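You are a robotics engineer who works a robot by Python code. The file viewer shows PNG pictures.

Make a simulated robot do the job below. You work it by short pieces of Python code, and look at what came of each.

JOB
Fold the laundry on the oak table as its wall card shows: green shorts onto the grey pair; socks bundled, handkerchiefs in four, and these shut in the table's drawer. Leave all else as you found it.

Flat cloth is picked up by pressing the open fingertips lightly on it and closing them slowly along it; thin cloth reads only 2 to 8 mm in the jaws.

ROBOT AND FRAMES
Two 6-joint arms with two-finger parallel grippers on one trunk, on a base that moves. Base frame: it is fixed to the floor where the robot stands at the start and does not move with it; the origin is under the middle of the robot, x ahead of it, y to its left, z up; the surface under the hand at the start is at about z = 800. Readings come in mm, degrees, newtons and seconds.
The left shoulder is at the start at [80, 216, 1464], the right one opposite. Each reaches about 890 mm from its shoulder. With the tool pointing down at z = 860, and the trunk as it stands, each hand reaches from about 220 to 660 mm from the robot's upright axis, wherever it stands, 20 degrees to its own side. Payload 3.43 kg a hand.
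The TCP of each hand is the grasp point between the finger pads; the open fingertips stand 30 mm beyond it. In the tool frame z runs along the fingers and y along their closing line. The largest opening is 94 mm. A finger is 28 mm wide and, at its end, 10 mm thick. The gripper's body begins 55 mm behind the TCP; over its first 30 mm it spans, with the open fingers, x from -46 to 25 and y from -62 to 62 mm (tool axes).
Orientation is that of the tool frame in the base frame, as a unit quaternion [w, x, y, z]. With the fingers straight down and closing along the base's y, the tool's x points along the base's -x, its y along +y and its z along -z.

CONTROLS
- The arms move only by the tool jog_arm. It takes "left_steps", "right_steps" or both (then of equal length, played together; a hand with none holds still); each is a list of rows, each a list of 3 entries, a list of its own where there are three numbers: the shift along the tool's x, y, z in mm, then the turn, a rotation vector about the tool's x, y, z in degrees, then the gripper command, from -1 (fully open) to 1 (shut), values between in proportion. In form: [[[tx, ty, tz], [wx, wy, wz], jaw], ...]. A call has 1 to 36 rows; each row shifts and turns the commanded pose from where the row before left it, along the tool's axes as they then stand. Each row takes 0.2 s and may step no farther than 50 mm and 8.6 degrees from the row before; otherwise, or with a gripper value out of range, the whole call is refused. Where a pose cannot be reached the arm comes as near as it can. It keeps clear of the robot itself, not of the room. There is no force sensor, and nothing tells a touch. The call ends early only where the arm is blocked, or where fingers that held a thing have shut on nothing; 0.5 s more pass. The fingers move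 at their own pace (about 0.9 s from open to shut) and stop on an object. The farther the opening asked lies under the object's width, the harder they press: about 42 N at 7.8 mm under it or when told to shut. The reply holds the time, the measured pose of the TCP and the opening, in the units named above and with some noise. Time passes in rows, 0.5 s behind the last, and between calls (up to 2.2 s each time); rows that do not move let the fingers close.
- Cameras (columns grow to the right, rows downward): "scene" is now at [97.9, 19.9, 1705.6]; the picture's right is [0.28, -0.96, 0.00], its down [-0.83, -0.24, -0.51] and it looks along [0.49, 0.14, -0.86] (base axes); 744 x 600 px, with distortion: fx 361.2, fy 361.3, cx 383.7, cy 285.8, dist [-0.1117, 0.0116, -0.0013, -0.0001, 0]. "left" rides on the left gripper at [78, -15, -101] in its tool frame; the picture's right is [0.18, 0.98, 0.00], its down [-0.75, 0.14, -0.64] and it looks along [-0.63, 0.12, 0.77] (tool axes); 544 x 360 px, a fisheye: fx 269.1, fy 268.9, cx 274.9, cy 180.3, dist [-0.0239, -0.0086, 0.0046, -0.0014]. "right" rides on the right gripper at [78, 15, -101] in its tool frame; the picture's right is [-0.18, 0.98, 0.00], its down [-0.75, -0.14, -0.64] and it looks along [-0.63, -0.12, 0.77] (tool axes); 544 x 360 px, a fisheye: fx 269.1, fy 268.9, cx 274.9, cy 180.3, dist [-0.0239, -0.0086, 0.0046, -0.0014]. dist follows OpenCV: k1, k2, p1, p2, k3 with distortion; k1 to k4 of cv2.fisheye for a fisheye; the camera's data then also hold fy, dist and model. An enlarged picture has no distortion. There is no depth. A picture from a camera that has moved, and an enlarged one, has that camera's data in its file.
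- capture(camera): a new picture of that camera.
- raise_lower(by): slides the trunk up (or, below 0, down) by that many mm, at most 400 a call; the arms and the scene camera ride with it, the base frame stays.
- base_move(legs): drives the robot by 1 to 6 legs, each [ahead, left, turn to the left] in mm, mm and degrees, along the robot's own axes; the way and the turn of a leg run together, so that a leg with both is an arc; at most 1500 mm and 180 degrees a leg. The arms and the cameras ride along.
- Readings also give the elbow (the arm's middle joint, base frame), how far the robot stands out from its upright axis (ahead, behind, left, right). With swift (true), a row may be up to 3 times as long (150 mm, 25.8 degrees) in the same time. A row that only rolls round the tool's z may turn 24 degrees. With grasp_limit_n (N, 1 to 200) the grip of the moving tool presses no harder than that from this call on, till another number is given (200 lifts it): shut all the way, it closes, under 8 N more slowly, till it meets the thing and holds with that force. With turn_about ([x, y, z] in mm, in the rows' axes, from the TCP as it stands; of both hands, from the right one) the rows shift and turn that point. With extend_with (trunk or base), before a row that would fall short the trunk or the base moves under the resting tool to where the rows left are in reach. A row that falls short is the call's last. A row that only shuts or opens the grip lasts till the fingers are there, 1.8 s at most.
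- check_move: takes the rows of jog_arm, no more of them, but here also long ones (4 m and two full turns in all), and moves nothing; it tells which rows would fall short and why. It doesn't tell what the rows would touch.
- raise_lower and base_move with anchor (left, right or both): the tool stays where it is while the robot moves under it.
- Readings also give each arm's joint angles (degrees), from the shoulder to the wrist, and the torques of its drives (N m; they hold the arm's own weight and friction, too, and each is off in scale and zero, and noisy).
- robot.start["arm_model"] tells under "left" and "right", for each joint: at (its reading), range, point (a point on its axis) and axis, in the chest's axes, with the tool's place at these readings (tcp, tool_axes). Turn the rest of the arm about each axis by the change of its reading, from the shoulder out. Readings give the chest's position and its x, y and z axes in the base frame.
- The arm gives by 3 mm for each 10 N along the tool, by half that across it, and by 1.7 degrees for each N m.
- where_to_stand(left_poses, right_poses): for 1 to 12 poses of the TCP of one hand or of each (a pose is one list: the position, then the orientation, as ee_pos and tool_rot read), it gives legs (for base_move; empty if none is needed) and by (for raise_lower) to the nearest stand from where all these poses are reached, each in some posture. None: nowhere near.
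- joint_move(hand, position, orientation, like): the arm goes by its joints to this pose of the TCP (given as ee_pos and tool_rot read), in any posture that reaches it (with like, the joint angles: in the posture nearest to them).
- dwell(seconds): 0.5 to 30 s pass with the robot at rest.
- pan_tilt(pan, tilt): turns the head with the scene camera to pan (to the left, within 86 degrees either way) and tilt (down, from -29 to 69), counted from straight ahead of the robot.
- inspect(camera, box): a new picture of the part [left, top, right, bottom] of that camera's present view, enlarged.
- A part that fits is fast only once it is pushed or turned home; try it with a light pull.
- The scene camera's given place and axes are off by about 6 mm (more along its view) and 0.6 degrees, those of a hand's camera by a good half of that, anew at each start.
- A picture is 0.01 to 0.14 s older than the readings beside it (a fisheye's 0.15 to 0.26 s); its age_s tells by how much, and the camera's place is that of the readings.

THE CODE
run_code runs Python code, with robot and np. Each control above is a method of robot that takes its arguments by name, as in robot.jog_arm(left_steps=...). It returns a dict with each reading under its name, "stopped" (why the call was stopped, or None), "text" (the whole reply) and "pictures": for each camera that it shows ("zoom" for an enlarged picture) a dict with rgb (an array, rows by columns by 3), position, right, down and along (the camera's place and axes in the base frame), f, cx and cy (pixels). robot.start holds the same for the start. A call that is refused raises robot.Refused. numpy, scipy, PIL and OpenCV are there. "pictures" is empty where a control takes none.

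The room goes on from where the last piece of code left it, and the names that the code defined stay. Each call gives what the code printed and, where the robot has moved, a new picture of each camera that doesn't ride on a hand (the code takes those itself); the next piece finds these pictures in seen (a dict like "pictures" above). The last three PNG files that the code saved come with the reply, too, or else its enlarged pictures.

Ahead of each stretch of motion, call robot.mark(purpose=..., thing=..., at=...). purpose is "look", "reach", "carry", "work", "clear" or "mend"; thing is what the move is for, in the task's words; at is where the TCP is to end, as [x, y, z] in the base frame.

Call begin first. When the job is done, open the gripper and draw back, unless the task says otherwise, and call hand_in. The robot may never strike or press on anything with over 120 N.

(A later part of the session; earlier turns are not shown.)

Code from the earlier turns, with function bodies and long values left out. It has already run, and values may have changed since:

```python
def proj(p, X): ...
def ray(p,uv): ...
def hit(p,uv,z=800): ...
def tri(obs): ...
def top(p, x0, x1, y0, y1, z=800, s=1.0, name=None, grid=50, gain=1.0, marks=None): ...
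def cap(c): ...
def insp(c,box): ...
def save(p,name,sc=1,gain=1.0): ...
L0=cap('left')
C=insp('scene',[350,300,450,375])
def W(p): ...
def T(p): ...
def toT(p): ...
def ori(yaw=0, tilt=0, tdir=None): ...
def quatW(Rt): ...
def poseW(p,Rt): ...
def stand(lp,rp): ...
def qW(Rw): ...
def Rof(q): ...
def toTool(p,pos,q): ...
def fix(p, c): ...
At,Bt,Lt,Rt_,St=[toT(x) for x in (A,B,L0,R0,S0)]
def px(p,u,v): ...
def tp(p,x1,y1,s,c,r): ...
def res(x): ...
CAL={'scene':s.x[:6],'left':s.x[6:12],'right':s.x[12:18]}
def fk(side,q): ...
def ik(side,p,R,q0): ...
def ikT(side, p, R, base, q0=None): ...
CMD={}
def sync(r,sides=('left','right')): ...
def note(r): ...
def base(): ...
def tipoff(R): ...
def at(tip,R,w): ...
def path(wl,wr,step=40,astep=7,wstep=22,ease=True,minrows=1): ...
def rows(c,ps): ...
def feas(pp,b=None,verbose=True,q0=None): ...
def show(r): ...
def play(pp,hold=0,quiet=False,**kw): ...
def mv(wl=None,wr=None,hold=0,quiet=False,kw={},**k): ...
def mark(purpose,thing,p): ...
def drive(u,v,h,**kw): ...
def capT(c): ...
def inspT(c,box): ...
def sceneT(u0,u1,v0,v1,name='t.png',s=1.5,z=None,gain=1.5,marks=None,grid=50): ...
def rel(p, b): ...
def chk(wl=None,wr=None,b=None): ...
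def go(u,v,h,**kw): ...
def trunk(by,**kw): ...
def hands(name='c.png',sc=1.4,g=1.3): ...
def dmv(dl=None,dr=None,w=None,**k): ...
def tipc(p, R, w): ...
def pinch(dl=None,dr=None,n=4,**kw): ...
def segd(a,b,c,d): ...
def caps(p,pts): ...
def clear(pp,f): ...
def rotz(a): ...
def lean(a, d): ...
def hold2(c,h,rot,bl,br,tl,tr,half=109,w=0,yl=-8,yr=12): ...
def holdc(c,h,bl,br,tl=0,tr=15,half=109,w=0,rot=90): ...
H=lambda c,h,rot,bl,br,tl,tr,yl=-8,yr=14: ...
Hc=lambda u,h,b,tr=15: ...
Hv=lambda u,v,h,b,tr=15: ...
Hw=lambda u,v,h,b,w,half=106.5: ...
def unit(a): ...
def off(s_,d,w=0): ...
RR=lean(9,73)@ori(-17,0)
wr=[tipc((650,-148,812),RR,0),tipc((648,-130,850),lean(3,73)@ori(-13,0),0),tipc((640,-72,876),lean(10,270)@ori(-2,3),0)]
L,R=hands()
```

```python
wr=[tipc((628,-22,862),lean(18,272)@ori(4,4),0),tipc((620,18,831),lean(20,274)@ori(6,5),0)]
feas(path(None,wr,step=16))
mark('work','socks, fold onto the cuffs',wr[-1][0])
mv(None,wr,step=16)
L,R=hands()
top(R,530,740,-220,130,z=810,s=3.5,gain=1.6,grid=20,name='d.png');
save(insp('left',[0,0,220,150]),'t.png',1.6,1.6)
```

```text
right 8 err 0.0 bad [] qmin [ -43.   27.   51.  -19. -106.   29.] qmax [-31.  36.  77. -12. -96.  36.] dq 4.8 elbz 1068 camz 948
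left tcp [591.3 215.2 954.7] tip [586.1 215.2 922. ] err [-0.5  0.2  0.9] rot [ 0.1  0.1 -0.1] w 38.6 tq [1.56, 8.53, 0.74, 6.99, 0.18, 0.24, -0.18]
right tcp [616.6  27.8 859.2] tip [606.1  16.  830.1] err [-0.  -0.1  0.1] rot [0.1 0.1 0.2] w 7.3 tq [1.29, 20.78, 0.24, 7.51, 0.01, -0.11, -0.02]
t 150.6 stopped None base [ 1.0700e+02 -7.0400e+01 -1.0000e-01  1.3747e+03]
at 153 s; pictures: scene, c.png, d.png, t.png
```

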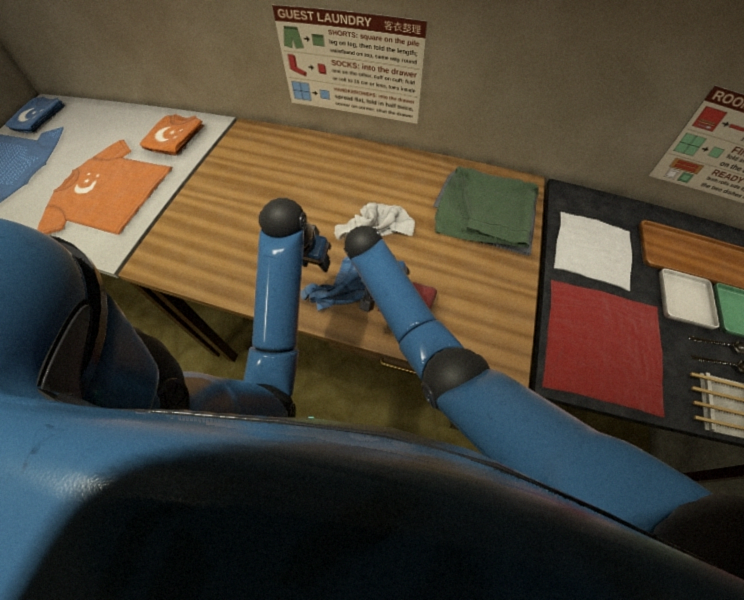

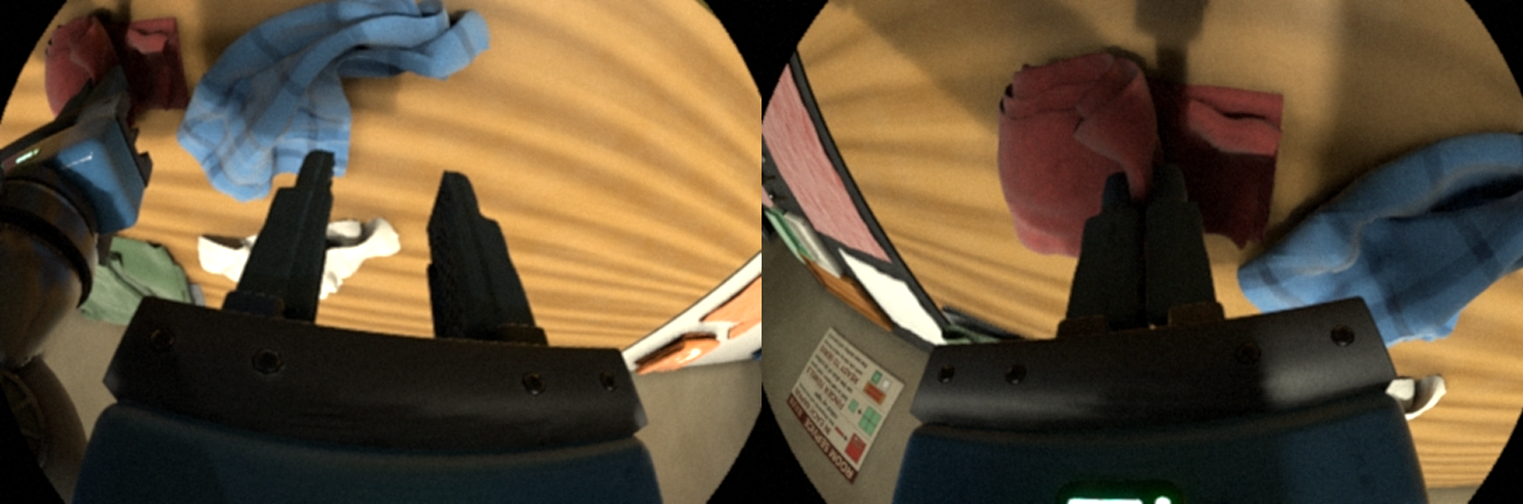

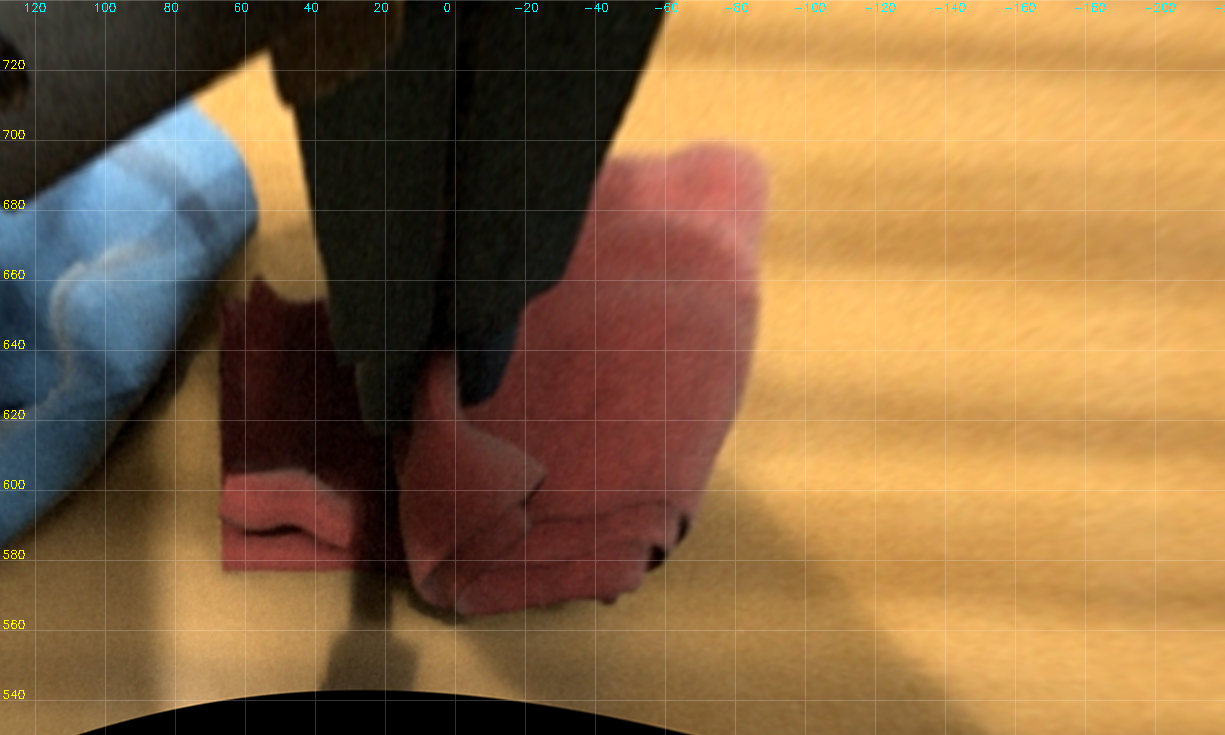

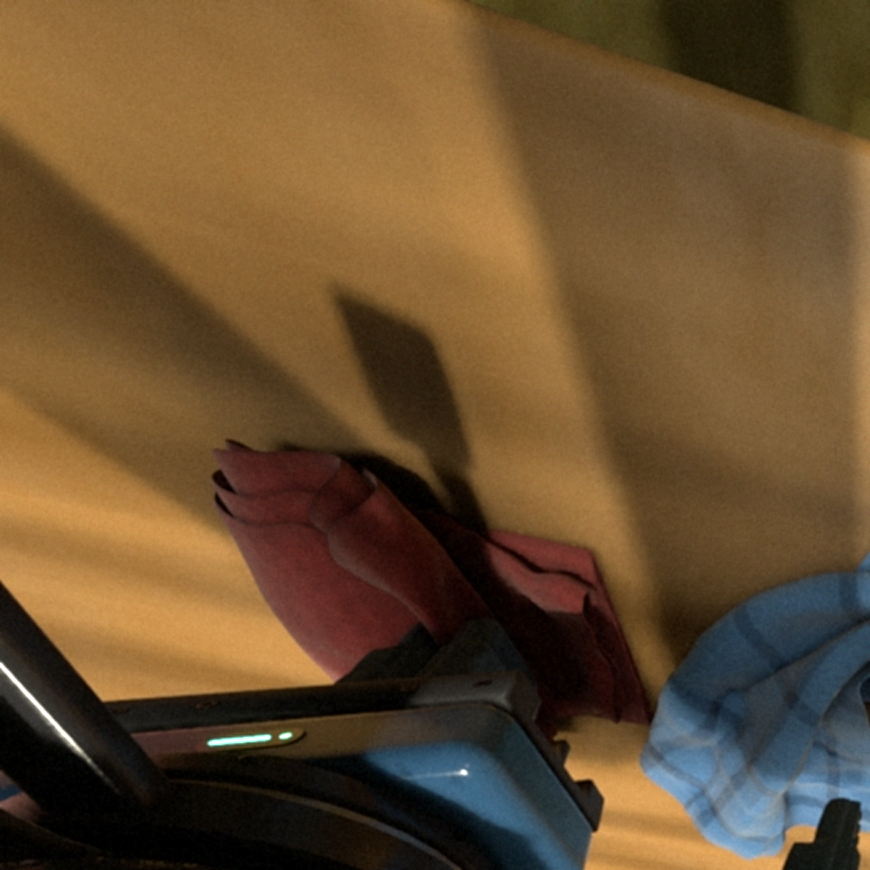

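```python
Rr=lean(16,274)@ori(6,6)
mv(None,[tipc((622,32,828),Rr,0)],step=10,quiet=True)
mark('clear','socks',[622,40,900])
mv(None,[tipc((622,42,832),Rr,30)],hold=1,quiet=True)
wr=[tipc((622,66,833),lean(10,274)@ori(6,8),30),tipc((622,62,868),lean(6,274)@ori(6,8),40),tipc((615,-20,885),ori(10,8),60)]
feas(path(None,wr,step=[12,20,32]))
mv(None,wr,step=[12,20,32])
L,R=hands()
top(R,530,740,-180,130,z=815,s=3.5,gain=1.6,grid=20,name='d.png');
save(insp('left',[0,0,220,150]),'t.png',1.6,1.6)
```

```text
right 8 err 0.0 bad [] qmin [ -44.   21.   50.  -15. -102.   22.] qmax [-33.  37.  88.  -3. -90.  38.] dq 8.1 elbz 1049 camz 950
left tcp [591.3 215.3 954.7] tip [586.1 215.3 922. ] err [-0.5  0.3  0.9] rot [ 0.1  0.1 -0.1] w 38.6 tq [1.75, 8.34, 0.42, 6.88, 0.11, 0.24, -0.15]
right tcp [610.9 -20.9 914.8] tip [601.3 -22.6 883.1] err [-0.  -0.2  0.1] rot [0.1 0.  0.2] w 60.5 tq [1.1, 17.62, 0.75, 7.46, 0.27, 0.24, 0.14]
t 160.7 stopped None base [ 1.0690e+02 -7.0300e+01 -1.0000e-01  1.3747e+03]
at 161 s; pictures: scene, c.png, d.png, t.png
```

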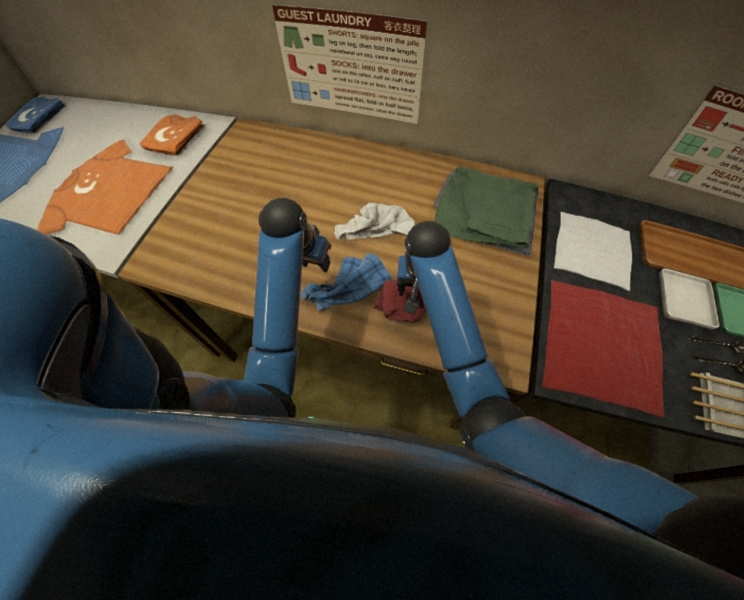

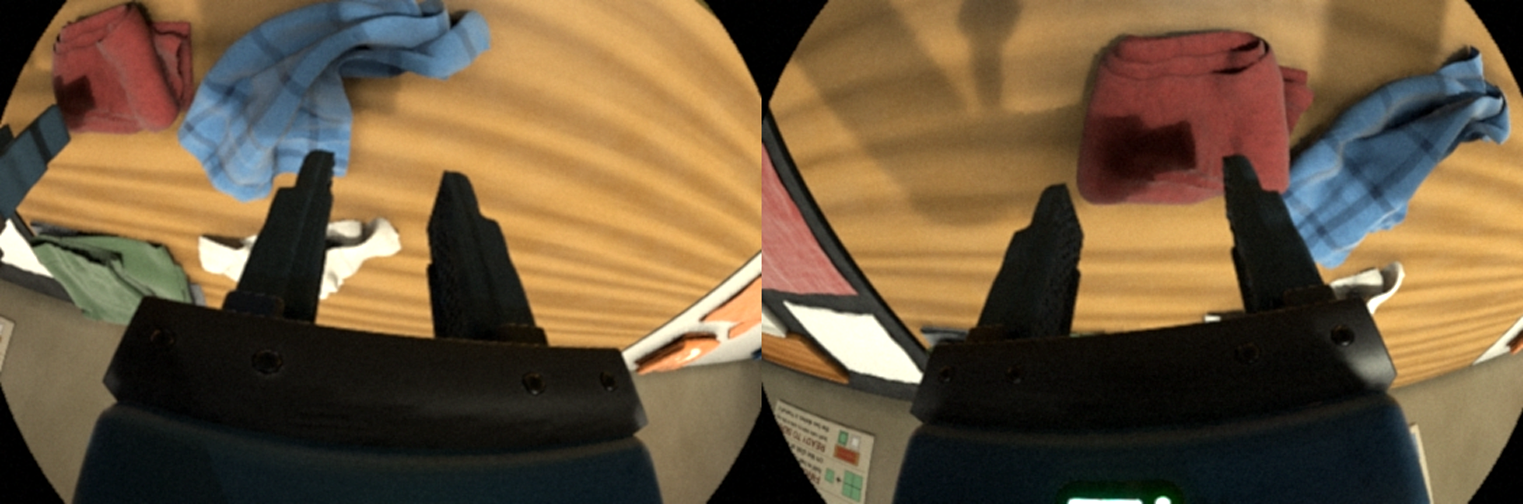

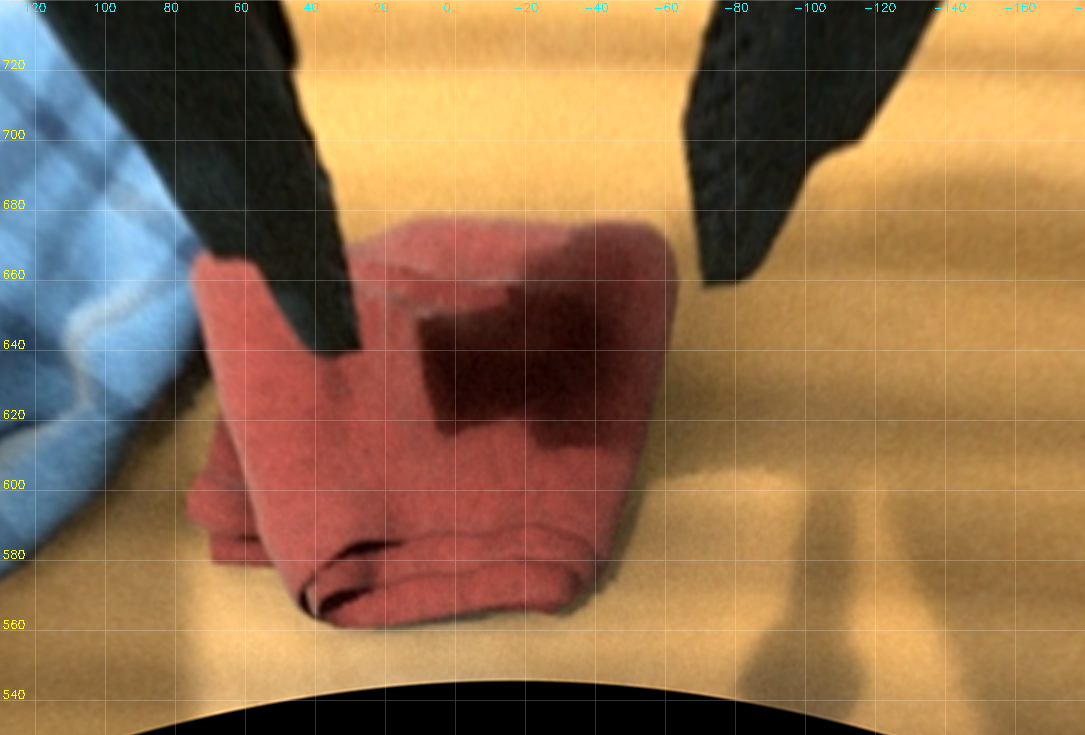

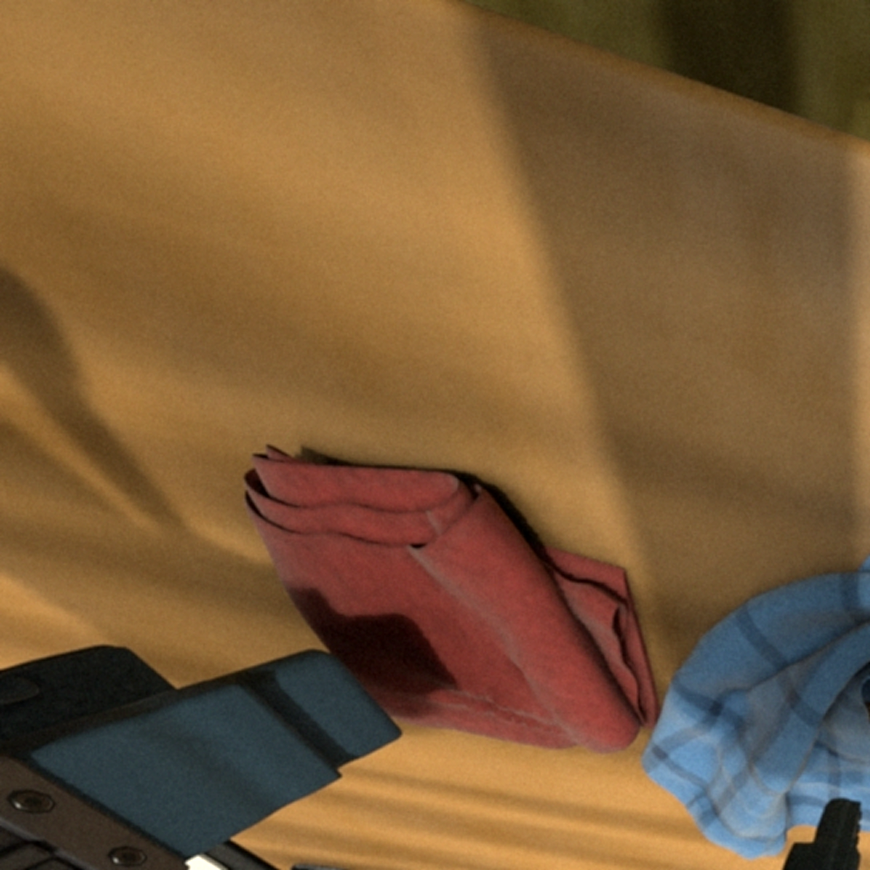

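```python
Hd=inspT('scene',[345,330,465,410]); save(Hd,'d.png',1.4,gain=3)
C0=fix(toT(C),CAL['scene']); save(C0,'c.png',1.4,gain=3.5)
save(inspT('scene',[300,320,540,450]),'t.png',1.4,gain=4)
```

```text
at 161 s; pictures: d.png, c.png, t.png
```

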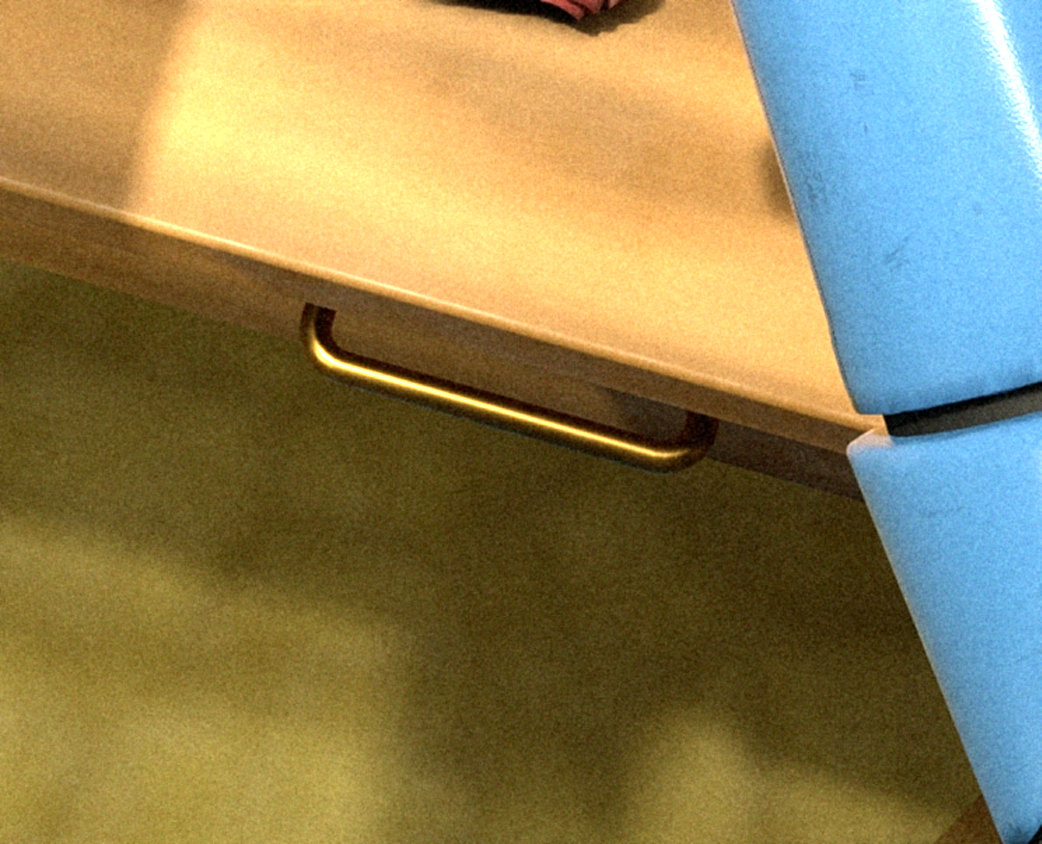

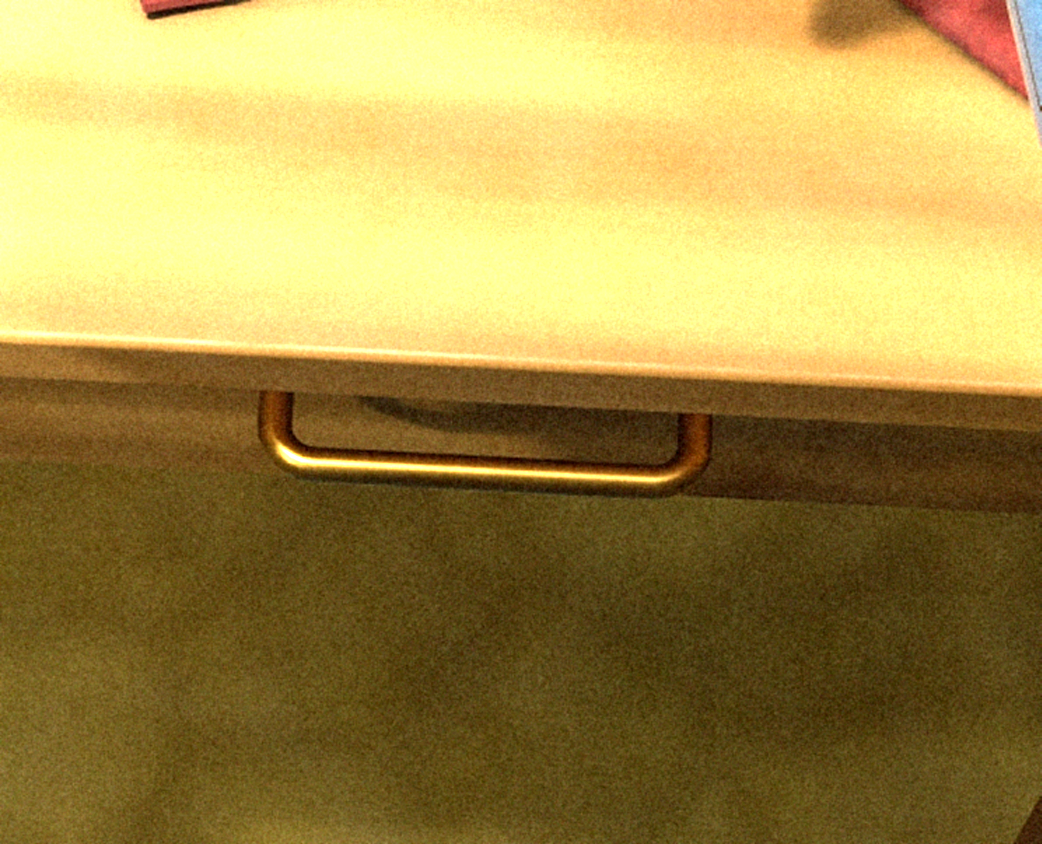

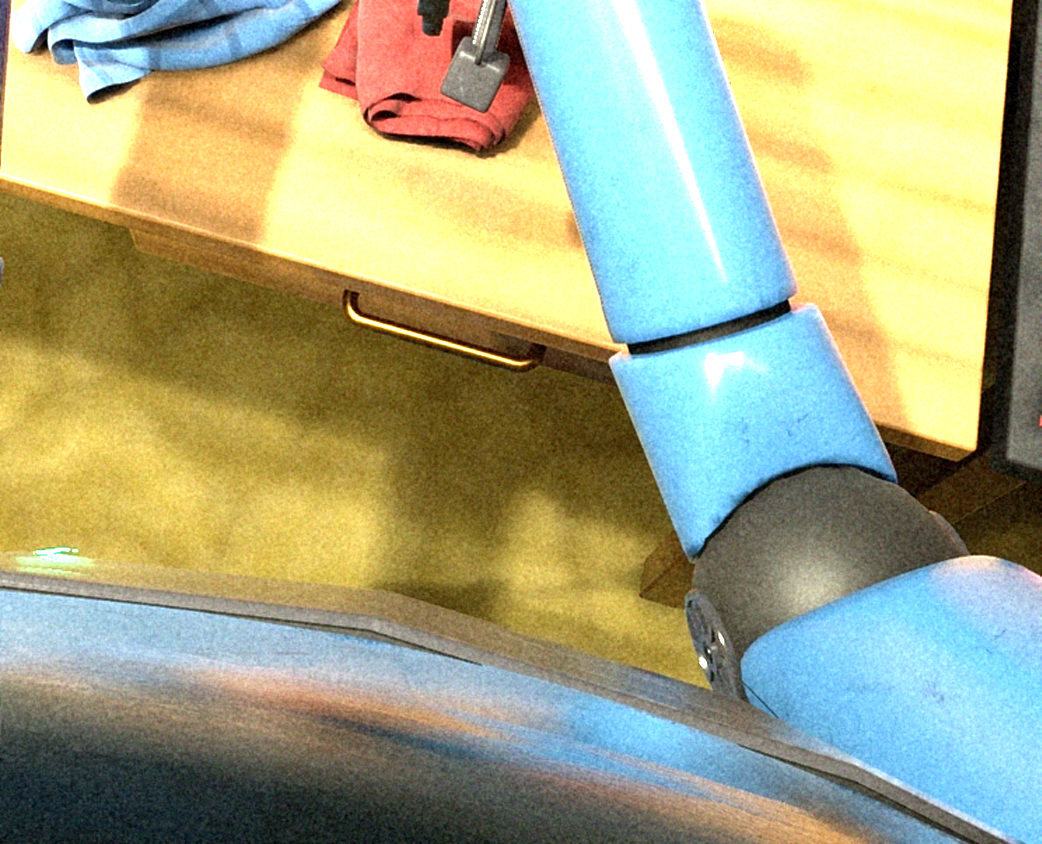

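```python
Lf=fix(Lt,CAL['left'])
save(L0['rgb'][60:110,30:130],'c.png',10,2.5)
a=tri([(C0,np.array((285,456))/1.4),(Hd,np.array((323,358))/1.4)]); b=tri([(C0,np.array((685,474))/1.4),(Hd,np.array((685,453))/1.4)])
print(a,b)
for z in (700,720,740): print(z,hit(C0,np.array([(285,456),(685,474),(485,472)])/1.4,z)[:,:2].round(),hit(Hd,np.array([(323,358),(685,453),(500,413)])/1.4,z)[:,:2].round(), (proj(Lf,hit(Hd,np.array([(323,358),(685,453)])/1.4,z))-[30,60]).round(1)*10)
print('front bottom',[hit(Hd,np.array([(100,285),(800,483)])/1.4,z)[:,:2].round().tolist() for z in (660,680,700)],[hit(C0,np.array([(100,465),(900,506)])/1.4,z)[:,:2].round().tolist() for z in (660,680,700)])
print('top edge',hit(Hd,np.array([(100,207),(800,402)])/1.4,800).round(),'under',[hit(Hd,np.array([(320,305),(705,413)])/1.4,z)[:,0].round() for z in (770,775,780)])
```

```text
(array([486.69307606,  25.68275821, 696.6241231 ]), [array([2.5, 2.1]), array([-1.9, -2.5])]) (array([489.20924221, -88.88830348, 694.9497412 ]), [array([0.7, 0.5]), array([-0.6, -0.6])])
700 [[486.  27.]
 [487. -88.]
 [485. -31.]] [[485.  24.]
 [487. -89.]
 [484. -32.]] [[633. 155.]
 [259. 296.]]
720 [[478.  26.]
 [480. -87.]
 [477. -30.]] [[479.  23.]
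 [481. -88.]
 [477. -33.]] [[558. 166.]
 [194. 309.]]
740 [[471.  25.]
 [472. -85.]
 [469. -30.]] [[472.  21.]
 [475. -88.]
 [471. -33.]] [[478. 178.]
 [126. 324.]]
front bottom [[[500.0, 104.0], [501.0, -127.0]], [[494.0, 101.0], [495.0, -126.0]], [[488.0, 97.0], [488.0, -124.0]]] [[[496.0, 83.0], [497.0, -155.0]], [[488.0, 81.0], [489.0, -152.0]], [[480.0, 79.0], [481.0, -150.0]]]
top edge [[ 478.   88.  800.]
 [ 479. -112.  800.]] under [array([478., 478.]), array([476., 477.]), array([475., 475.])]
at 161 s; pictures: c.png
```

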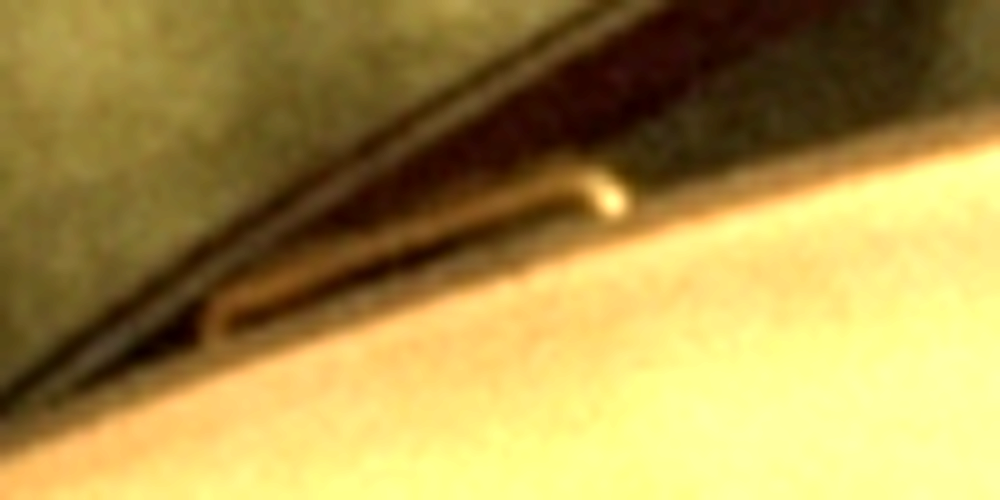

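```python
HB=np.array([479,-32,716.])
sb=inspT('scene',[295,245,400,320]); save(sb,'d.png',1.6,gain=2.4)
sw=inspT('scene',[325,190,425,250]); save(sw,'t.png',1.6,gain=1.6)
lb=inspT('left',[110,0,370,160]); save(lb,'c.png',2,1.4)
```

```text
at 161 s; pictures: d.png, t.png, c.png
```

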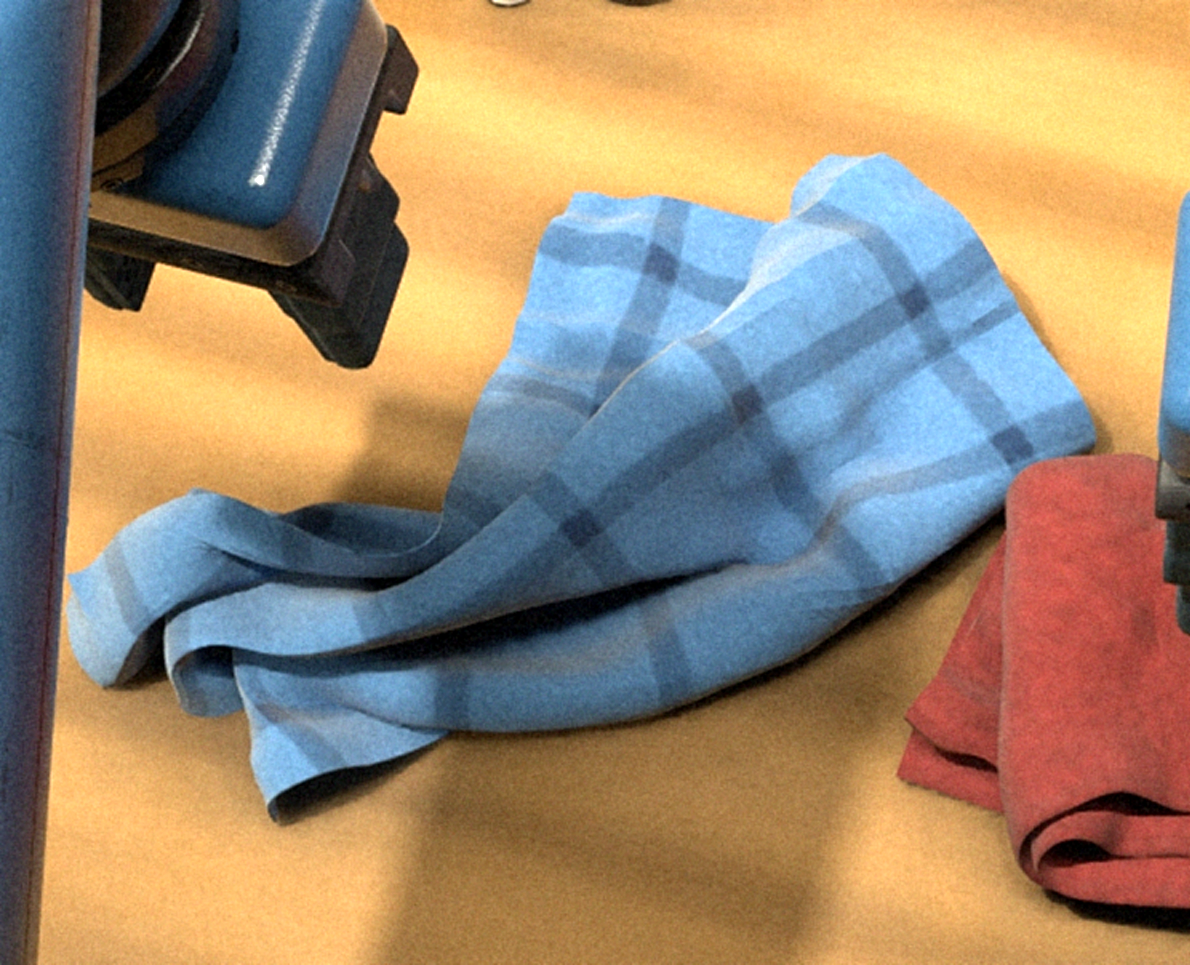

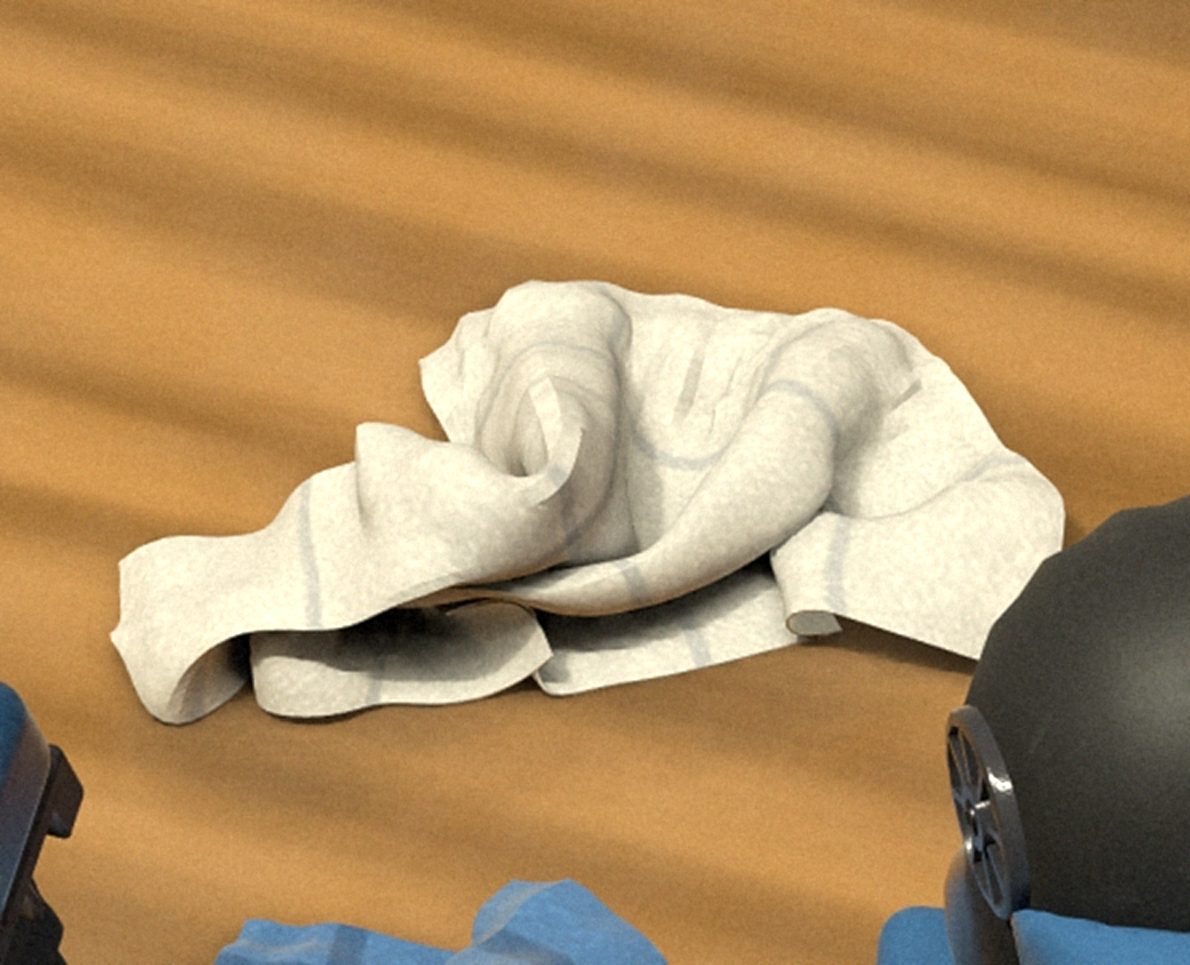

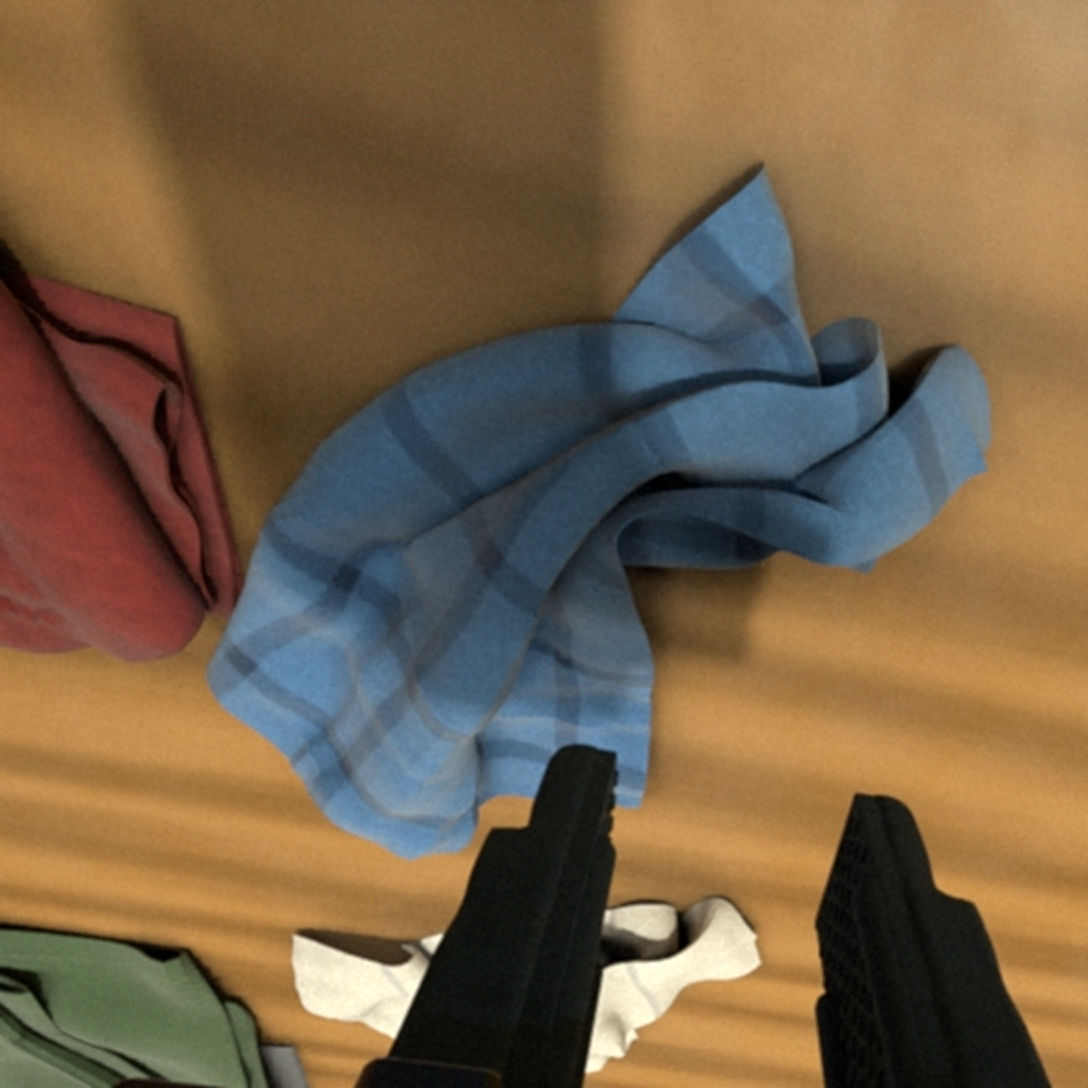

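```python
for nm,a,b in (('C1',(575,194),(640,806)),('C2 tip',(70,572),(985,468)),('kink',(195,490),(868,570)),('stripe a',(108,548),(943,505)),('stripe b',(135,618),(905,412)),('roll',(105,685),(950,347)),('edge s4',(285,518),(772,545)),('curl',(440,525),(620,545)),('near tip',(275,810),(764,163)),('edge s2',(497,378),(652,665))):
    X,e=tri([(sb,np.array(a)/1.6),(lb,np.array(b)/2)]); print(nm,X.round(1),e)
save(inspT('left',[260,30,370,110]),'c.png',1.8,1.7)
save(inspT('right',[440,10,544,130]),'d.png',1.8,1.7)
save(fix(At,CAL['scene'])['rgb'][330:510,555:744],'t.png',5,2.2)
```

```text
C1 [709.1 195.5 808.9] [array([-0.7, -1.4]), array([-0.4, -0.7])]
C2 tip [573.7 267.8 816.3] [array([-0.3,  0.2]), array([-0.3,  0.2])]
kink [601.  247.9 819. ] [array([ 0.2, -1.3]), array([ 0.1, -1. ])]
stripe a [582.7 261.7 816.3] [array([ 1.3, -1.6]), array([ 1. , -1.4])]
stripe b [559.1 241.7 834.9] [array([ 1.6, -1.3]), array([ 1.3, -1.5])]
roll [556.3 254.2 801.4] [array([ 1.8, -0.8]), array([ 1.5, -1. ])]
edge s4 [592.7 220.5 833.1] [array([ 0.2, -0.8]), array([ 0.1, -0.7])]
curl [597.4 184.9 838.7] [array([-0.1,  0.4]), array([-0. ,  0.4])]
near tip [534.4 204.7 807.2] [array([-1.4,  1. ]), array([-1.2,  1.5])]
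edge s2 [653.3 195.  806.3] [array([0.6, 5.4]), array([0.7, 3.4])]
at 161 s; pictures: c.png, d.png, t.png
```

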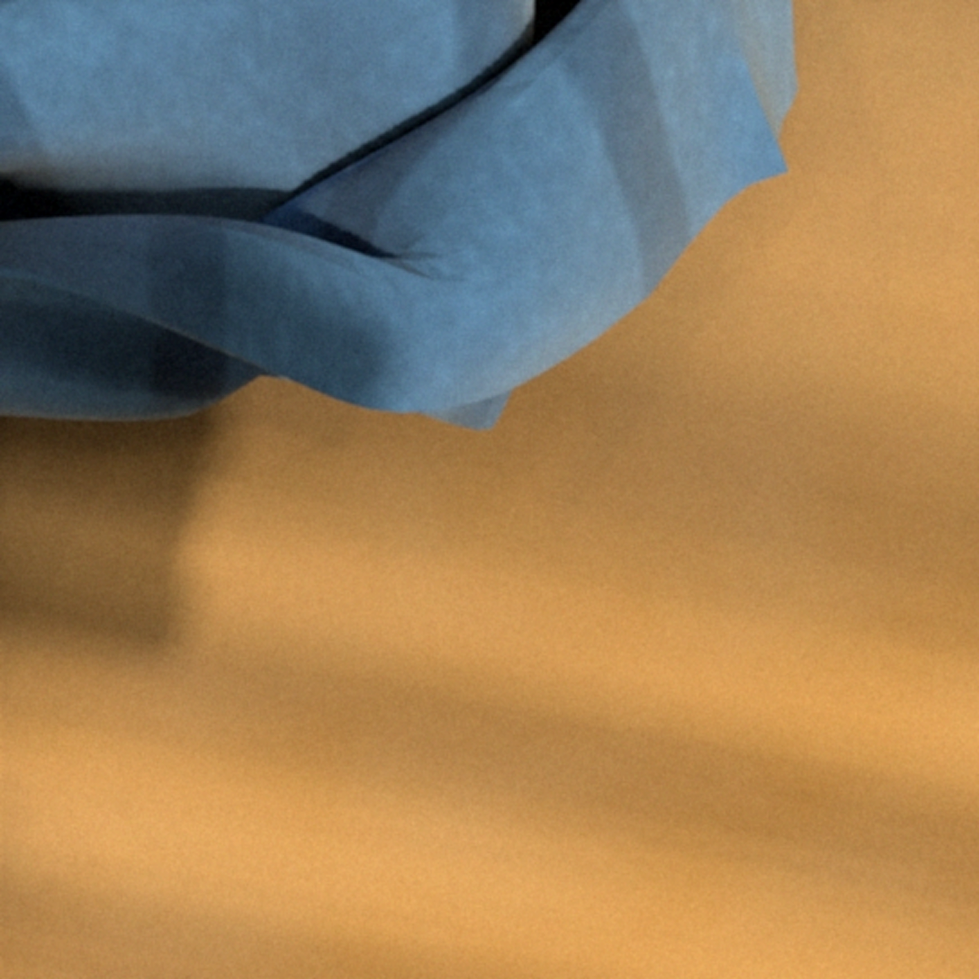

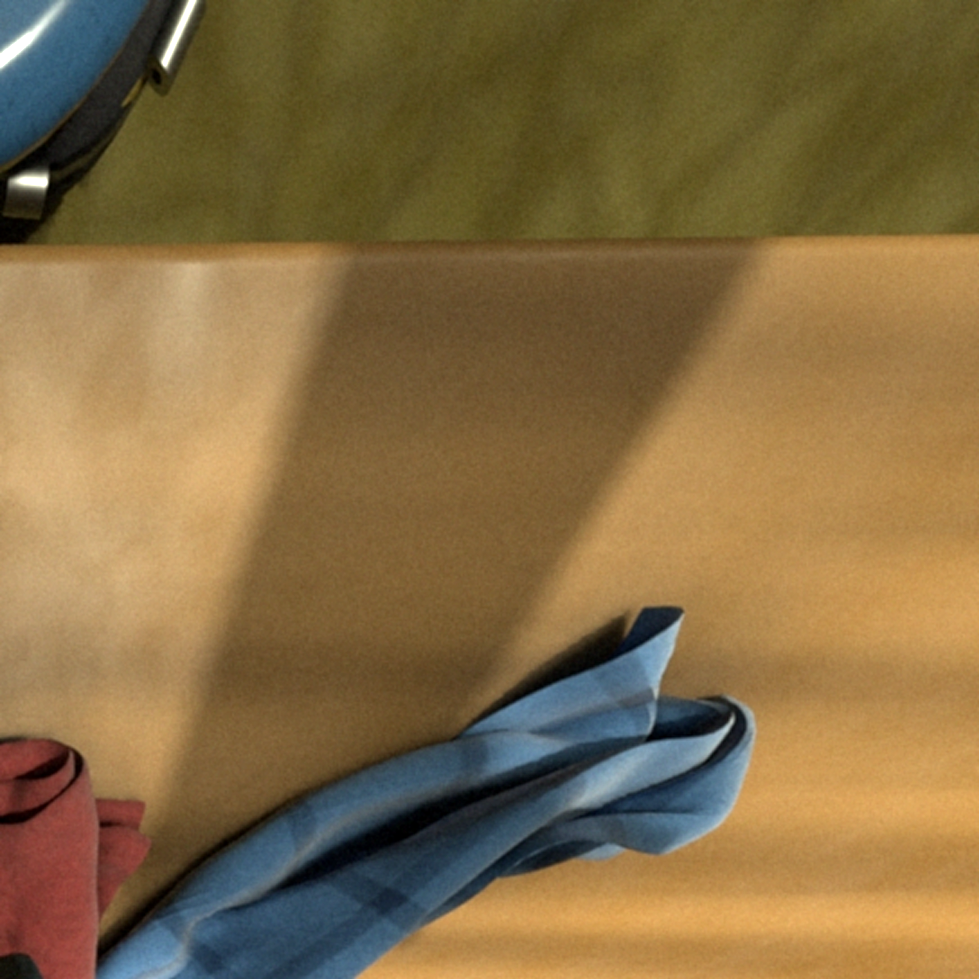

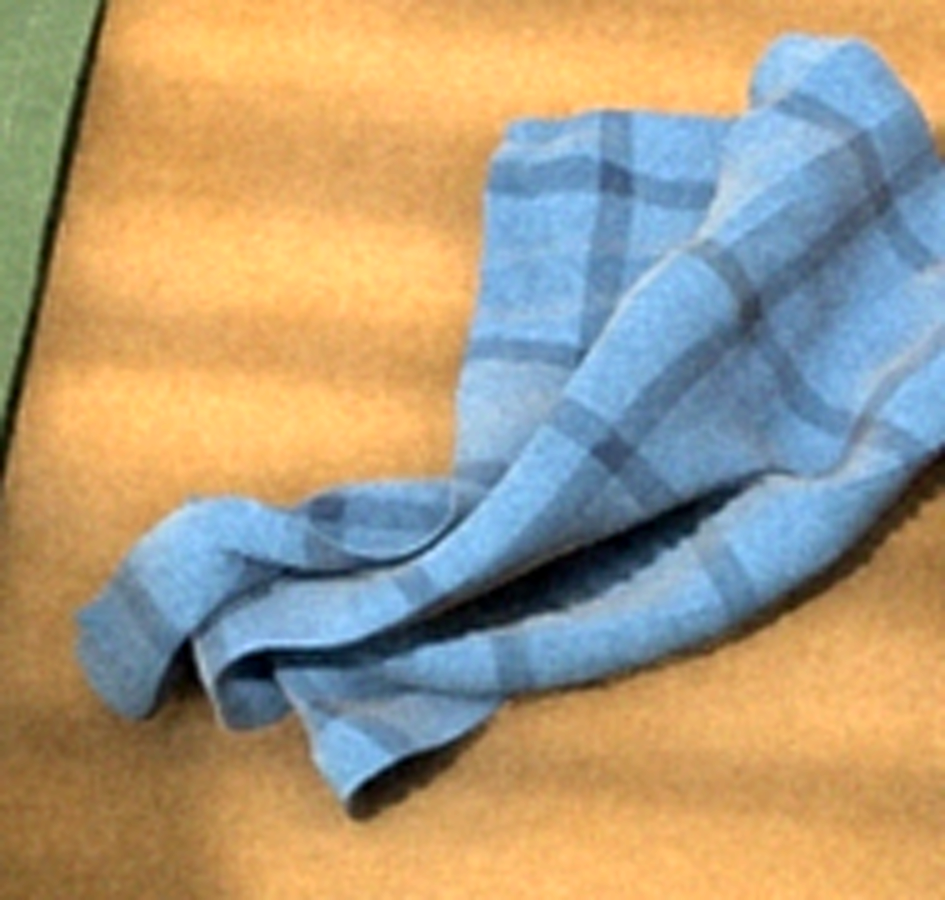

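```python
C1b=np.array([709,195.5,806]); C2b=np.array([573.7,267.8,816.3])
mark('reach',"table's drawer",[440,-46,745])
go(80,172,0)
RH=ori(90,58,0)
def hp(u,w,z=716,v=None): return [np.array([u,base()[1]-216 if v is None else v,z])-RH[:,2]*16,RH,w]
wr=[tipc((500,90,900),ori(40,20,0),50),tipc((425,-30,830),ori(80,45,0),34),hp(425,30,735),hp(479,28)]+[hp(u,0) for u in (400,300,200)]
pp=path(None,wr); f=feas(pp); print(chk(None,wr)); print(np.round(f['right'][0][-1]),np.round(f['right'][2][-1]))
```

```text
left tcp [563.4 460.1 954.5] tip [558.1 460.2 921.8] err [0. 0. 0.] rot [0. 0. 0.] w 38.6 tq [1.76, 8.47, 0.25, 6.79, 0.22, 0.21, -0.12]
right tcp [584.1 224.4 914.8] tip [574.5 222.6 883.2] err [0. 0. 0.] rot [0. 0. 0.] w 60.5 tq [1.04, 17.81, 0.07, 7.64, 0.26, 0.25, 0.08]
t 163.3 stopped None base [8.0200e+01 1.7280e+02 1.0000e-01 1.3747e+03]
right 24 err 0.0 bad [] qmin [ -33.  -53.   82.  -23. -104. -125.] qmax [  1.  18. 132.  34.  29.  18.] dq 57.6 elbz 1011 camz 778
every row is in reach
[ -0. -53.  82.   0.  29. -90.] [[ 160.  -43. 1477.]
 [ 160.  -43. 1375.]
 [-108.  -44. 1129.]
 [ -92.  -43. 1022.]
 [  13.  -43.  833.]
 [  72.  -43.  796.]]
at 163 s; pictures: scene
```

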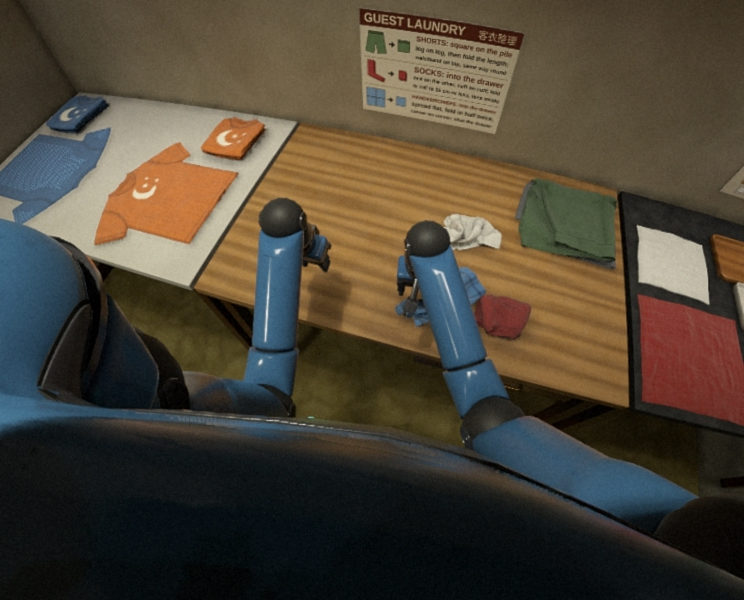

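```python
def hp(u,w,pitch=36,z=716,v=-36,d=16):
    R=ori(90,90-pitch,0); return [np.array([u,v,z],float)-R[:,2]*d,R,w]
keep=dict(CMD)
for b in [(0,178,0,1375),(0,178,0,1315),(20,178,0,1315)]:
    CMD['right']=hp(430,30,z=745)
    wr=[hp(479,28),hp(420,0),hp(320,0,52),hp(210,0,72)]
    pp=path(None,wr,step=30); f=feas(pp,b,q0={'right':np.array([0,0,100,0,-30,-90.])}); print(np.round(f['right'][0][[1,4,7,-3,-1]]))
CMD.update(keep)
```

```text
right 12 err 0.0 bad [] qmin [ -2. -42.  80.  -3. -49. -88.] qmax [ -0. -15. 110.  -1.  -9. -87.] dq 6.9 elbz 1015 camz 785
[[ -0. -15.  80.  -2. -11. -88.]
 [ -1. -24.  87.  -3. -11. -87.]
 [ -1. -34. 100.  -1. -29. -88.]
 [ -1. -39. 106.  -1. -41. -88.]
 [ -2. -42. 110.  -1. -49. -88.]]
right 12 err 0.0 bad [] qmin [ -2. -46.  95.  -1. -58. -89.] qmax [ -0. -19. 123.  -1. -20. -88.] dq 6.1 elbz 960 camz 785
[[ -0. -19.  95.  -1. -22. -89.]
 [ -1. -29. 102.  -1. -22. -88.]
 [ -1. -38. 114.  -1. -38. -88.]
 [ -1. -43. 119.  -1. -50. -88.]
 [ -2. -46. 123.  -1. -58. -88.]]
right 12 err 0.0 bad [] qmin [ -2. -50.  97.  -2. -56. -89.] qmax [ -1. -22. 123.  -1. -19. -87.] dq 5.9 elbz 965 camz 785
[[ -1. -22.  97.  -1. -21. -89.]
 [ -1. -32. 103.  -2. -20. -88.]
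 [ -1. -41. 115.  -1. -36. -88.]
 [ -2. -46. 120.  -1. -48. -88.]
 [ -2. -50. 123.  -1. -56. -87.]]
at 163 s; pictures: none, as the robot has not moved
```

```python
mark('reach',"table's drawer",hp(428,30,z=728)[0])
go(10,178,0)
wr=[tipc((455,110,870),ori(45,24,0),45),hp(428,30,z=728+55)]
pp=path(None,wr,astep=8); feas(pp); print(chk(None,wr))
play(pp); trunk(-55)
L,R=hands()
zr=inspT('right',[150,0,450,250]); save(zr,'d.png',1.8,2.2)
```

```text
left tcp [490.8 464.1 955.9] tip [485.7 464.1 923.2] err [0. 0. 0.] rot [0. 0. 0.] w 38.6 tq [1.88, 8.57, 0.34, 6.83, 0.2, 0.31, -0.15]
right tcp [511.2 228.3 916.1] tip [501.7 226.5 884.4] err [0. 0. 0.] rot [0. 0. 0.] w 60.5 tq [1.58, 17.52, 0.21, 7.57, 0.25, 0.39, 0.0]
t 164.9 stopped None base [   6.2  177.5    0.  1374.7]
right 13 err 0.0 bad [] qmin [ -33.  -27.   92.  -19. -102.  -88.] qmax [ -1.  18. 118.  -2. -20.  18.] dq 16.1 elbz 1011 camz 852
every row is in reach
left tcp [493.7 463.8 954.8] tip [488.5 463.9 922.1] err [ 2.8 -0.2 -1.1] rot [0.  0.2 0. ] w 38.6 tq [1.74, 8.46, 0.8, 6.4, 0.15, 0.19, -0.12]
right tcp [417.3 -36.3 791.1] tip [441.6 -36.3 773.5] err [ 2.3 -0.3 -1.3] rot [-0.  -0.  -0.3] w 30.5 tq [0.76, 2.44, 0.69, 8.07, 0.24, 0.96, 0.07]
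t 168.1 stopped None base [   9.9  177.3    0.  1374.7]
left tcp [493.9 463.9 900.2] tip [488.7 463.9 867.5] err [0. 0. 0.] rot [0. 0. 0.] w 38.6 tq [1.65, 8.07, 0.65, 6.4, 0.08, 0.31, -0.11]
right tcp [416.8 -36.4 737. ] tip [441.  -36.6 719.3] err [0. 0. 0.] rot [0. 0. 0.] w 30.5 tq [1.16, 2.65, -0.05, 7.64, 0.28, 1.2, 0.05]
t 169.4 stopped None base [   9.7  177.4    0.  1319.7]
at 169 s; pictures: scene, c.png, d.png
```

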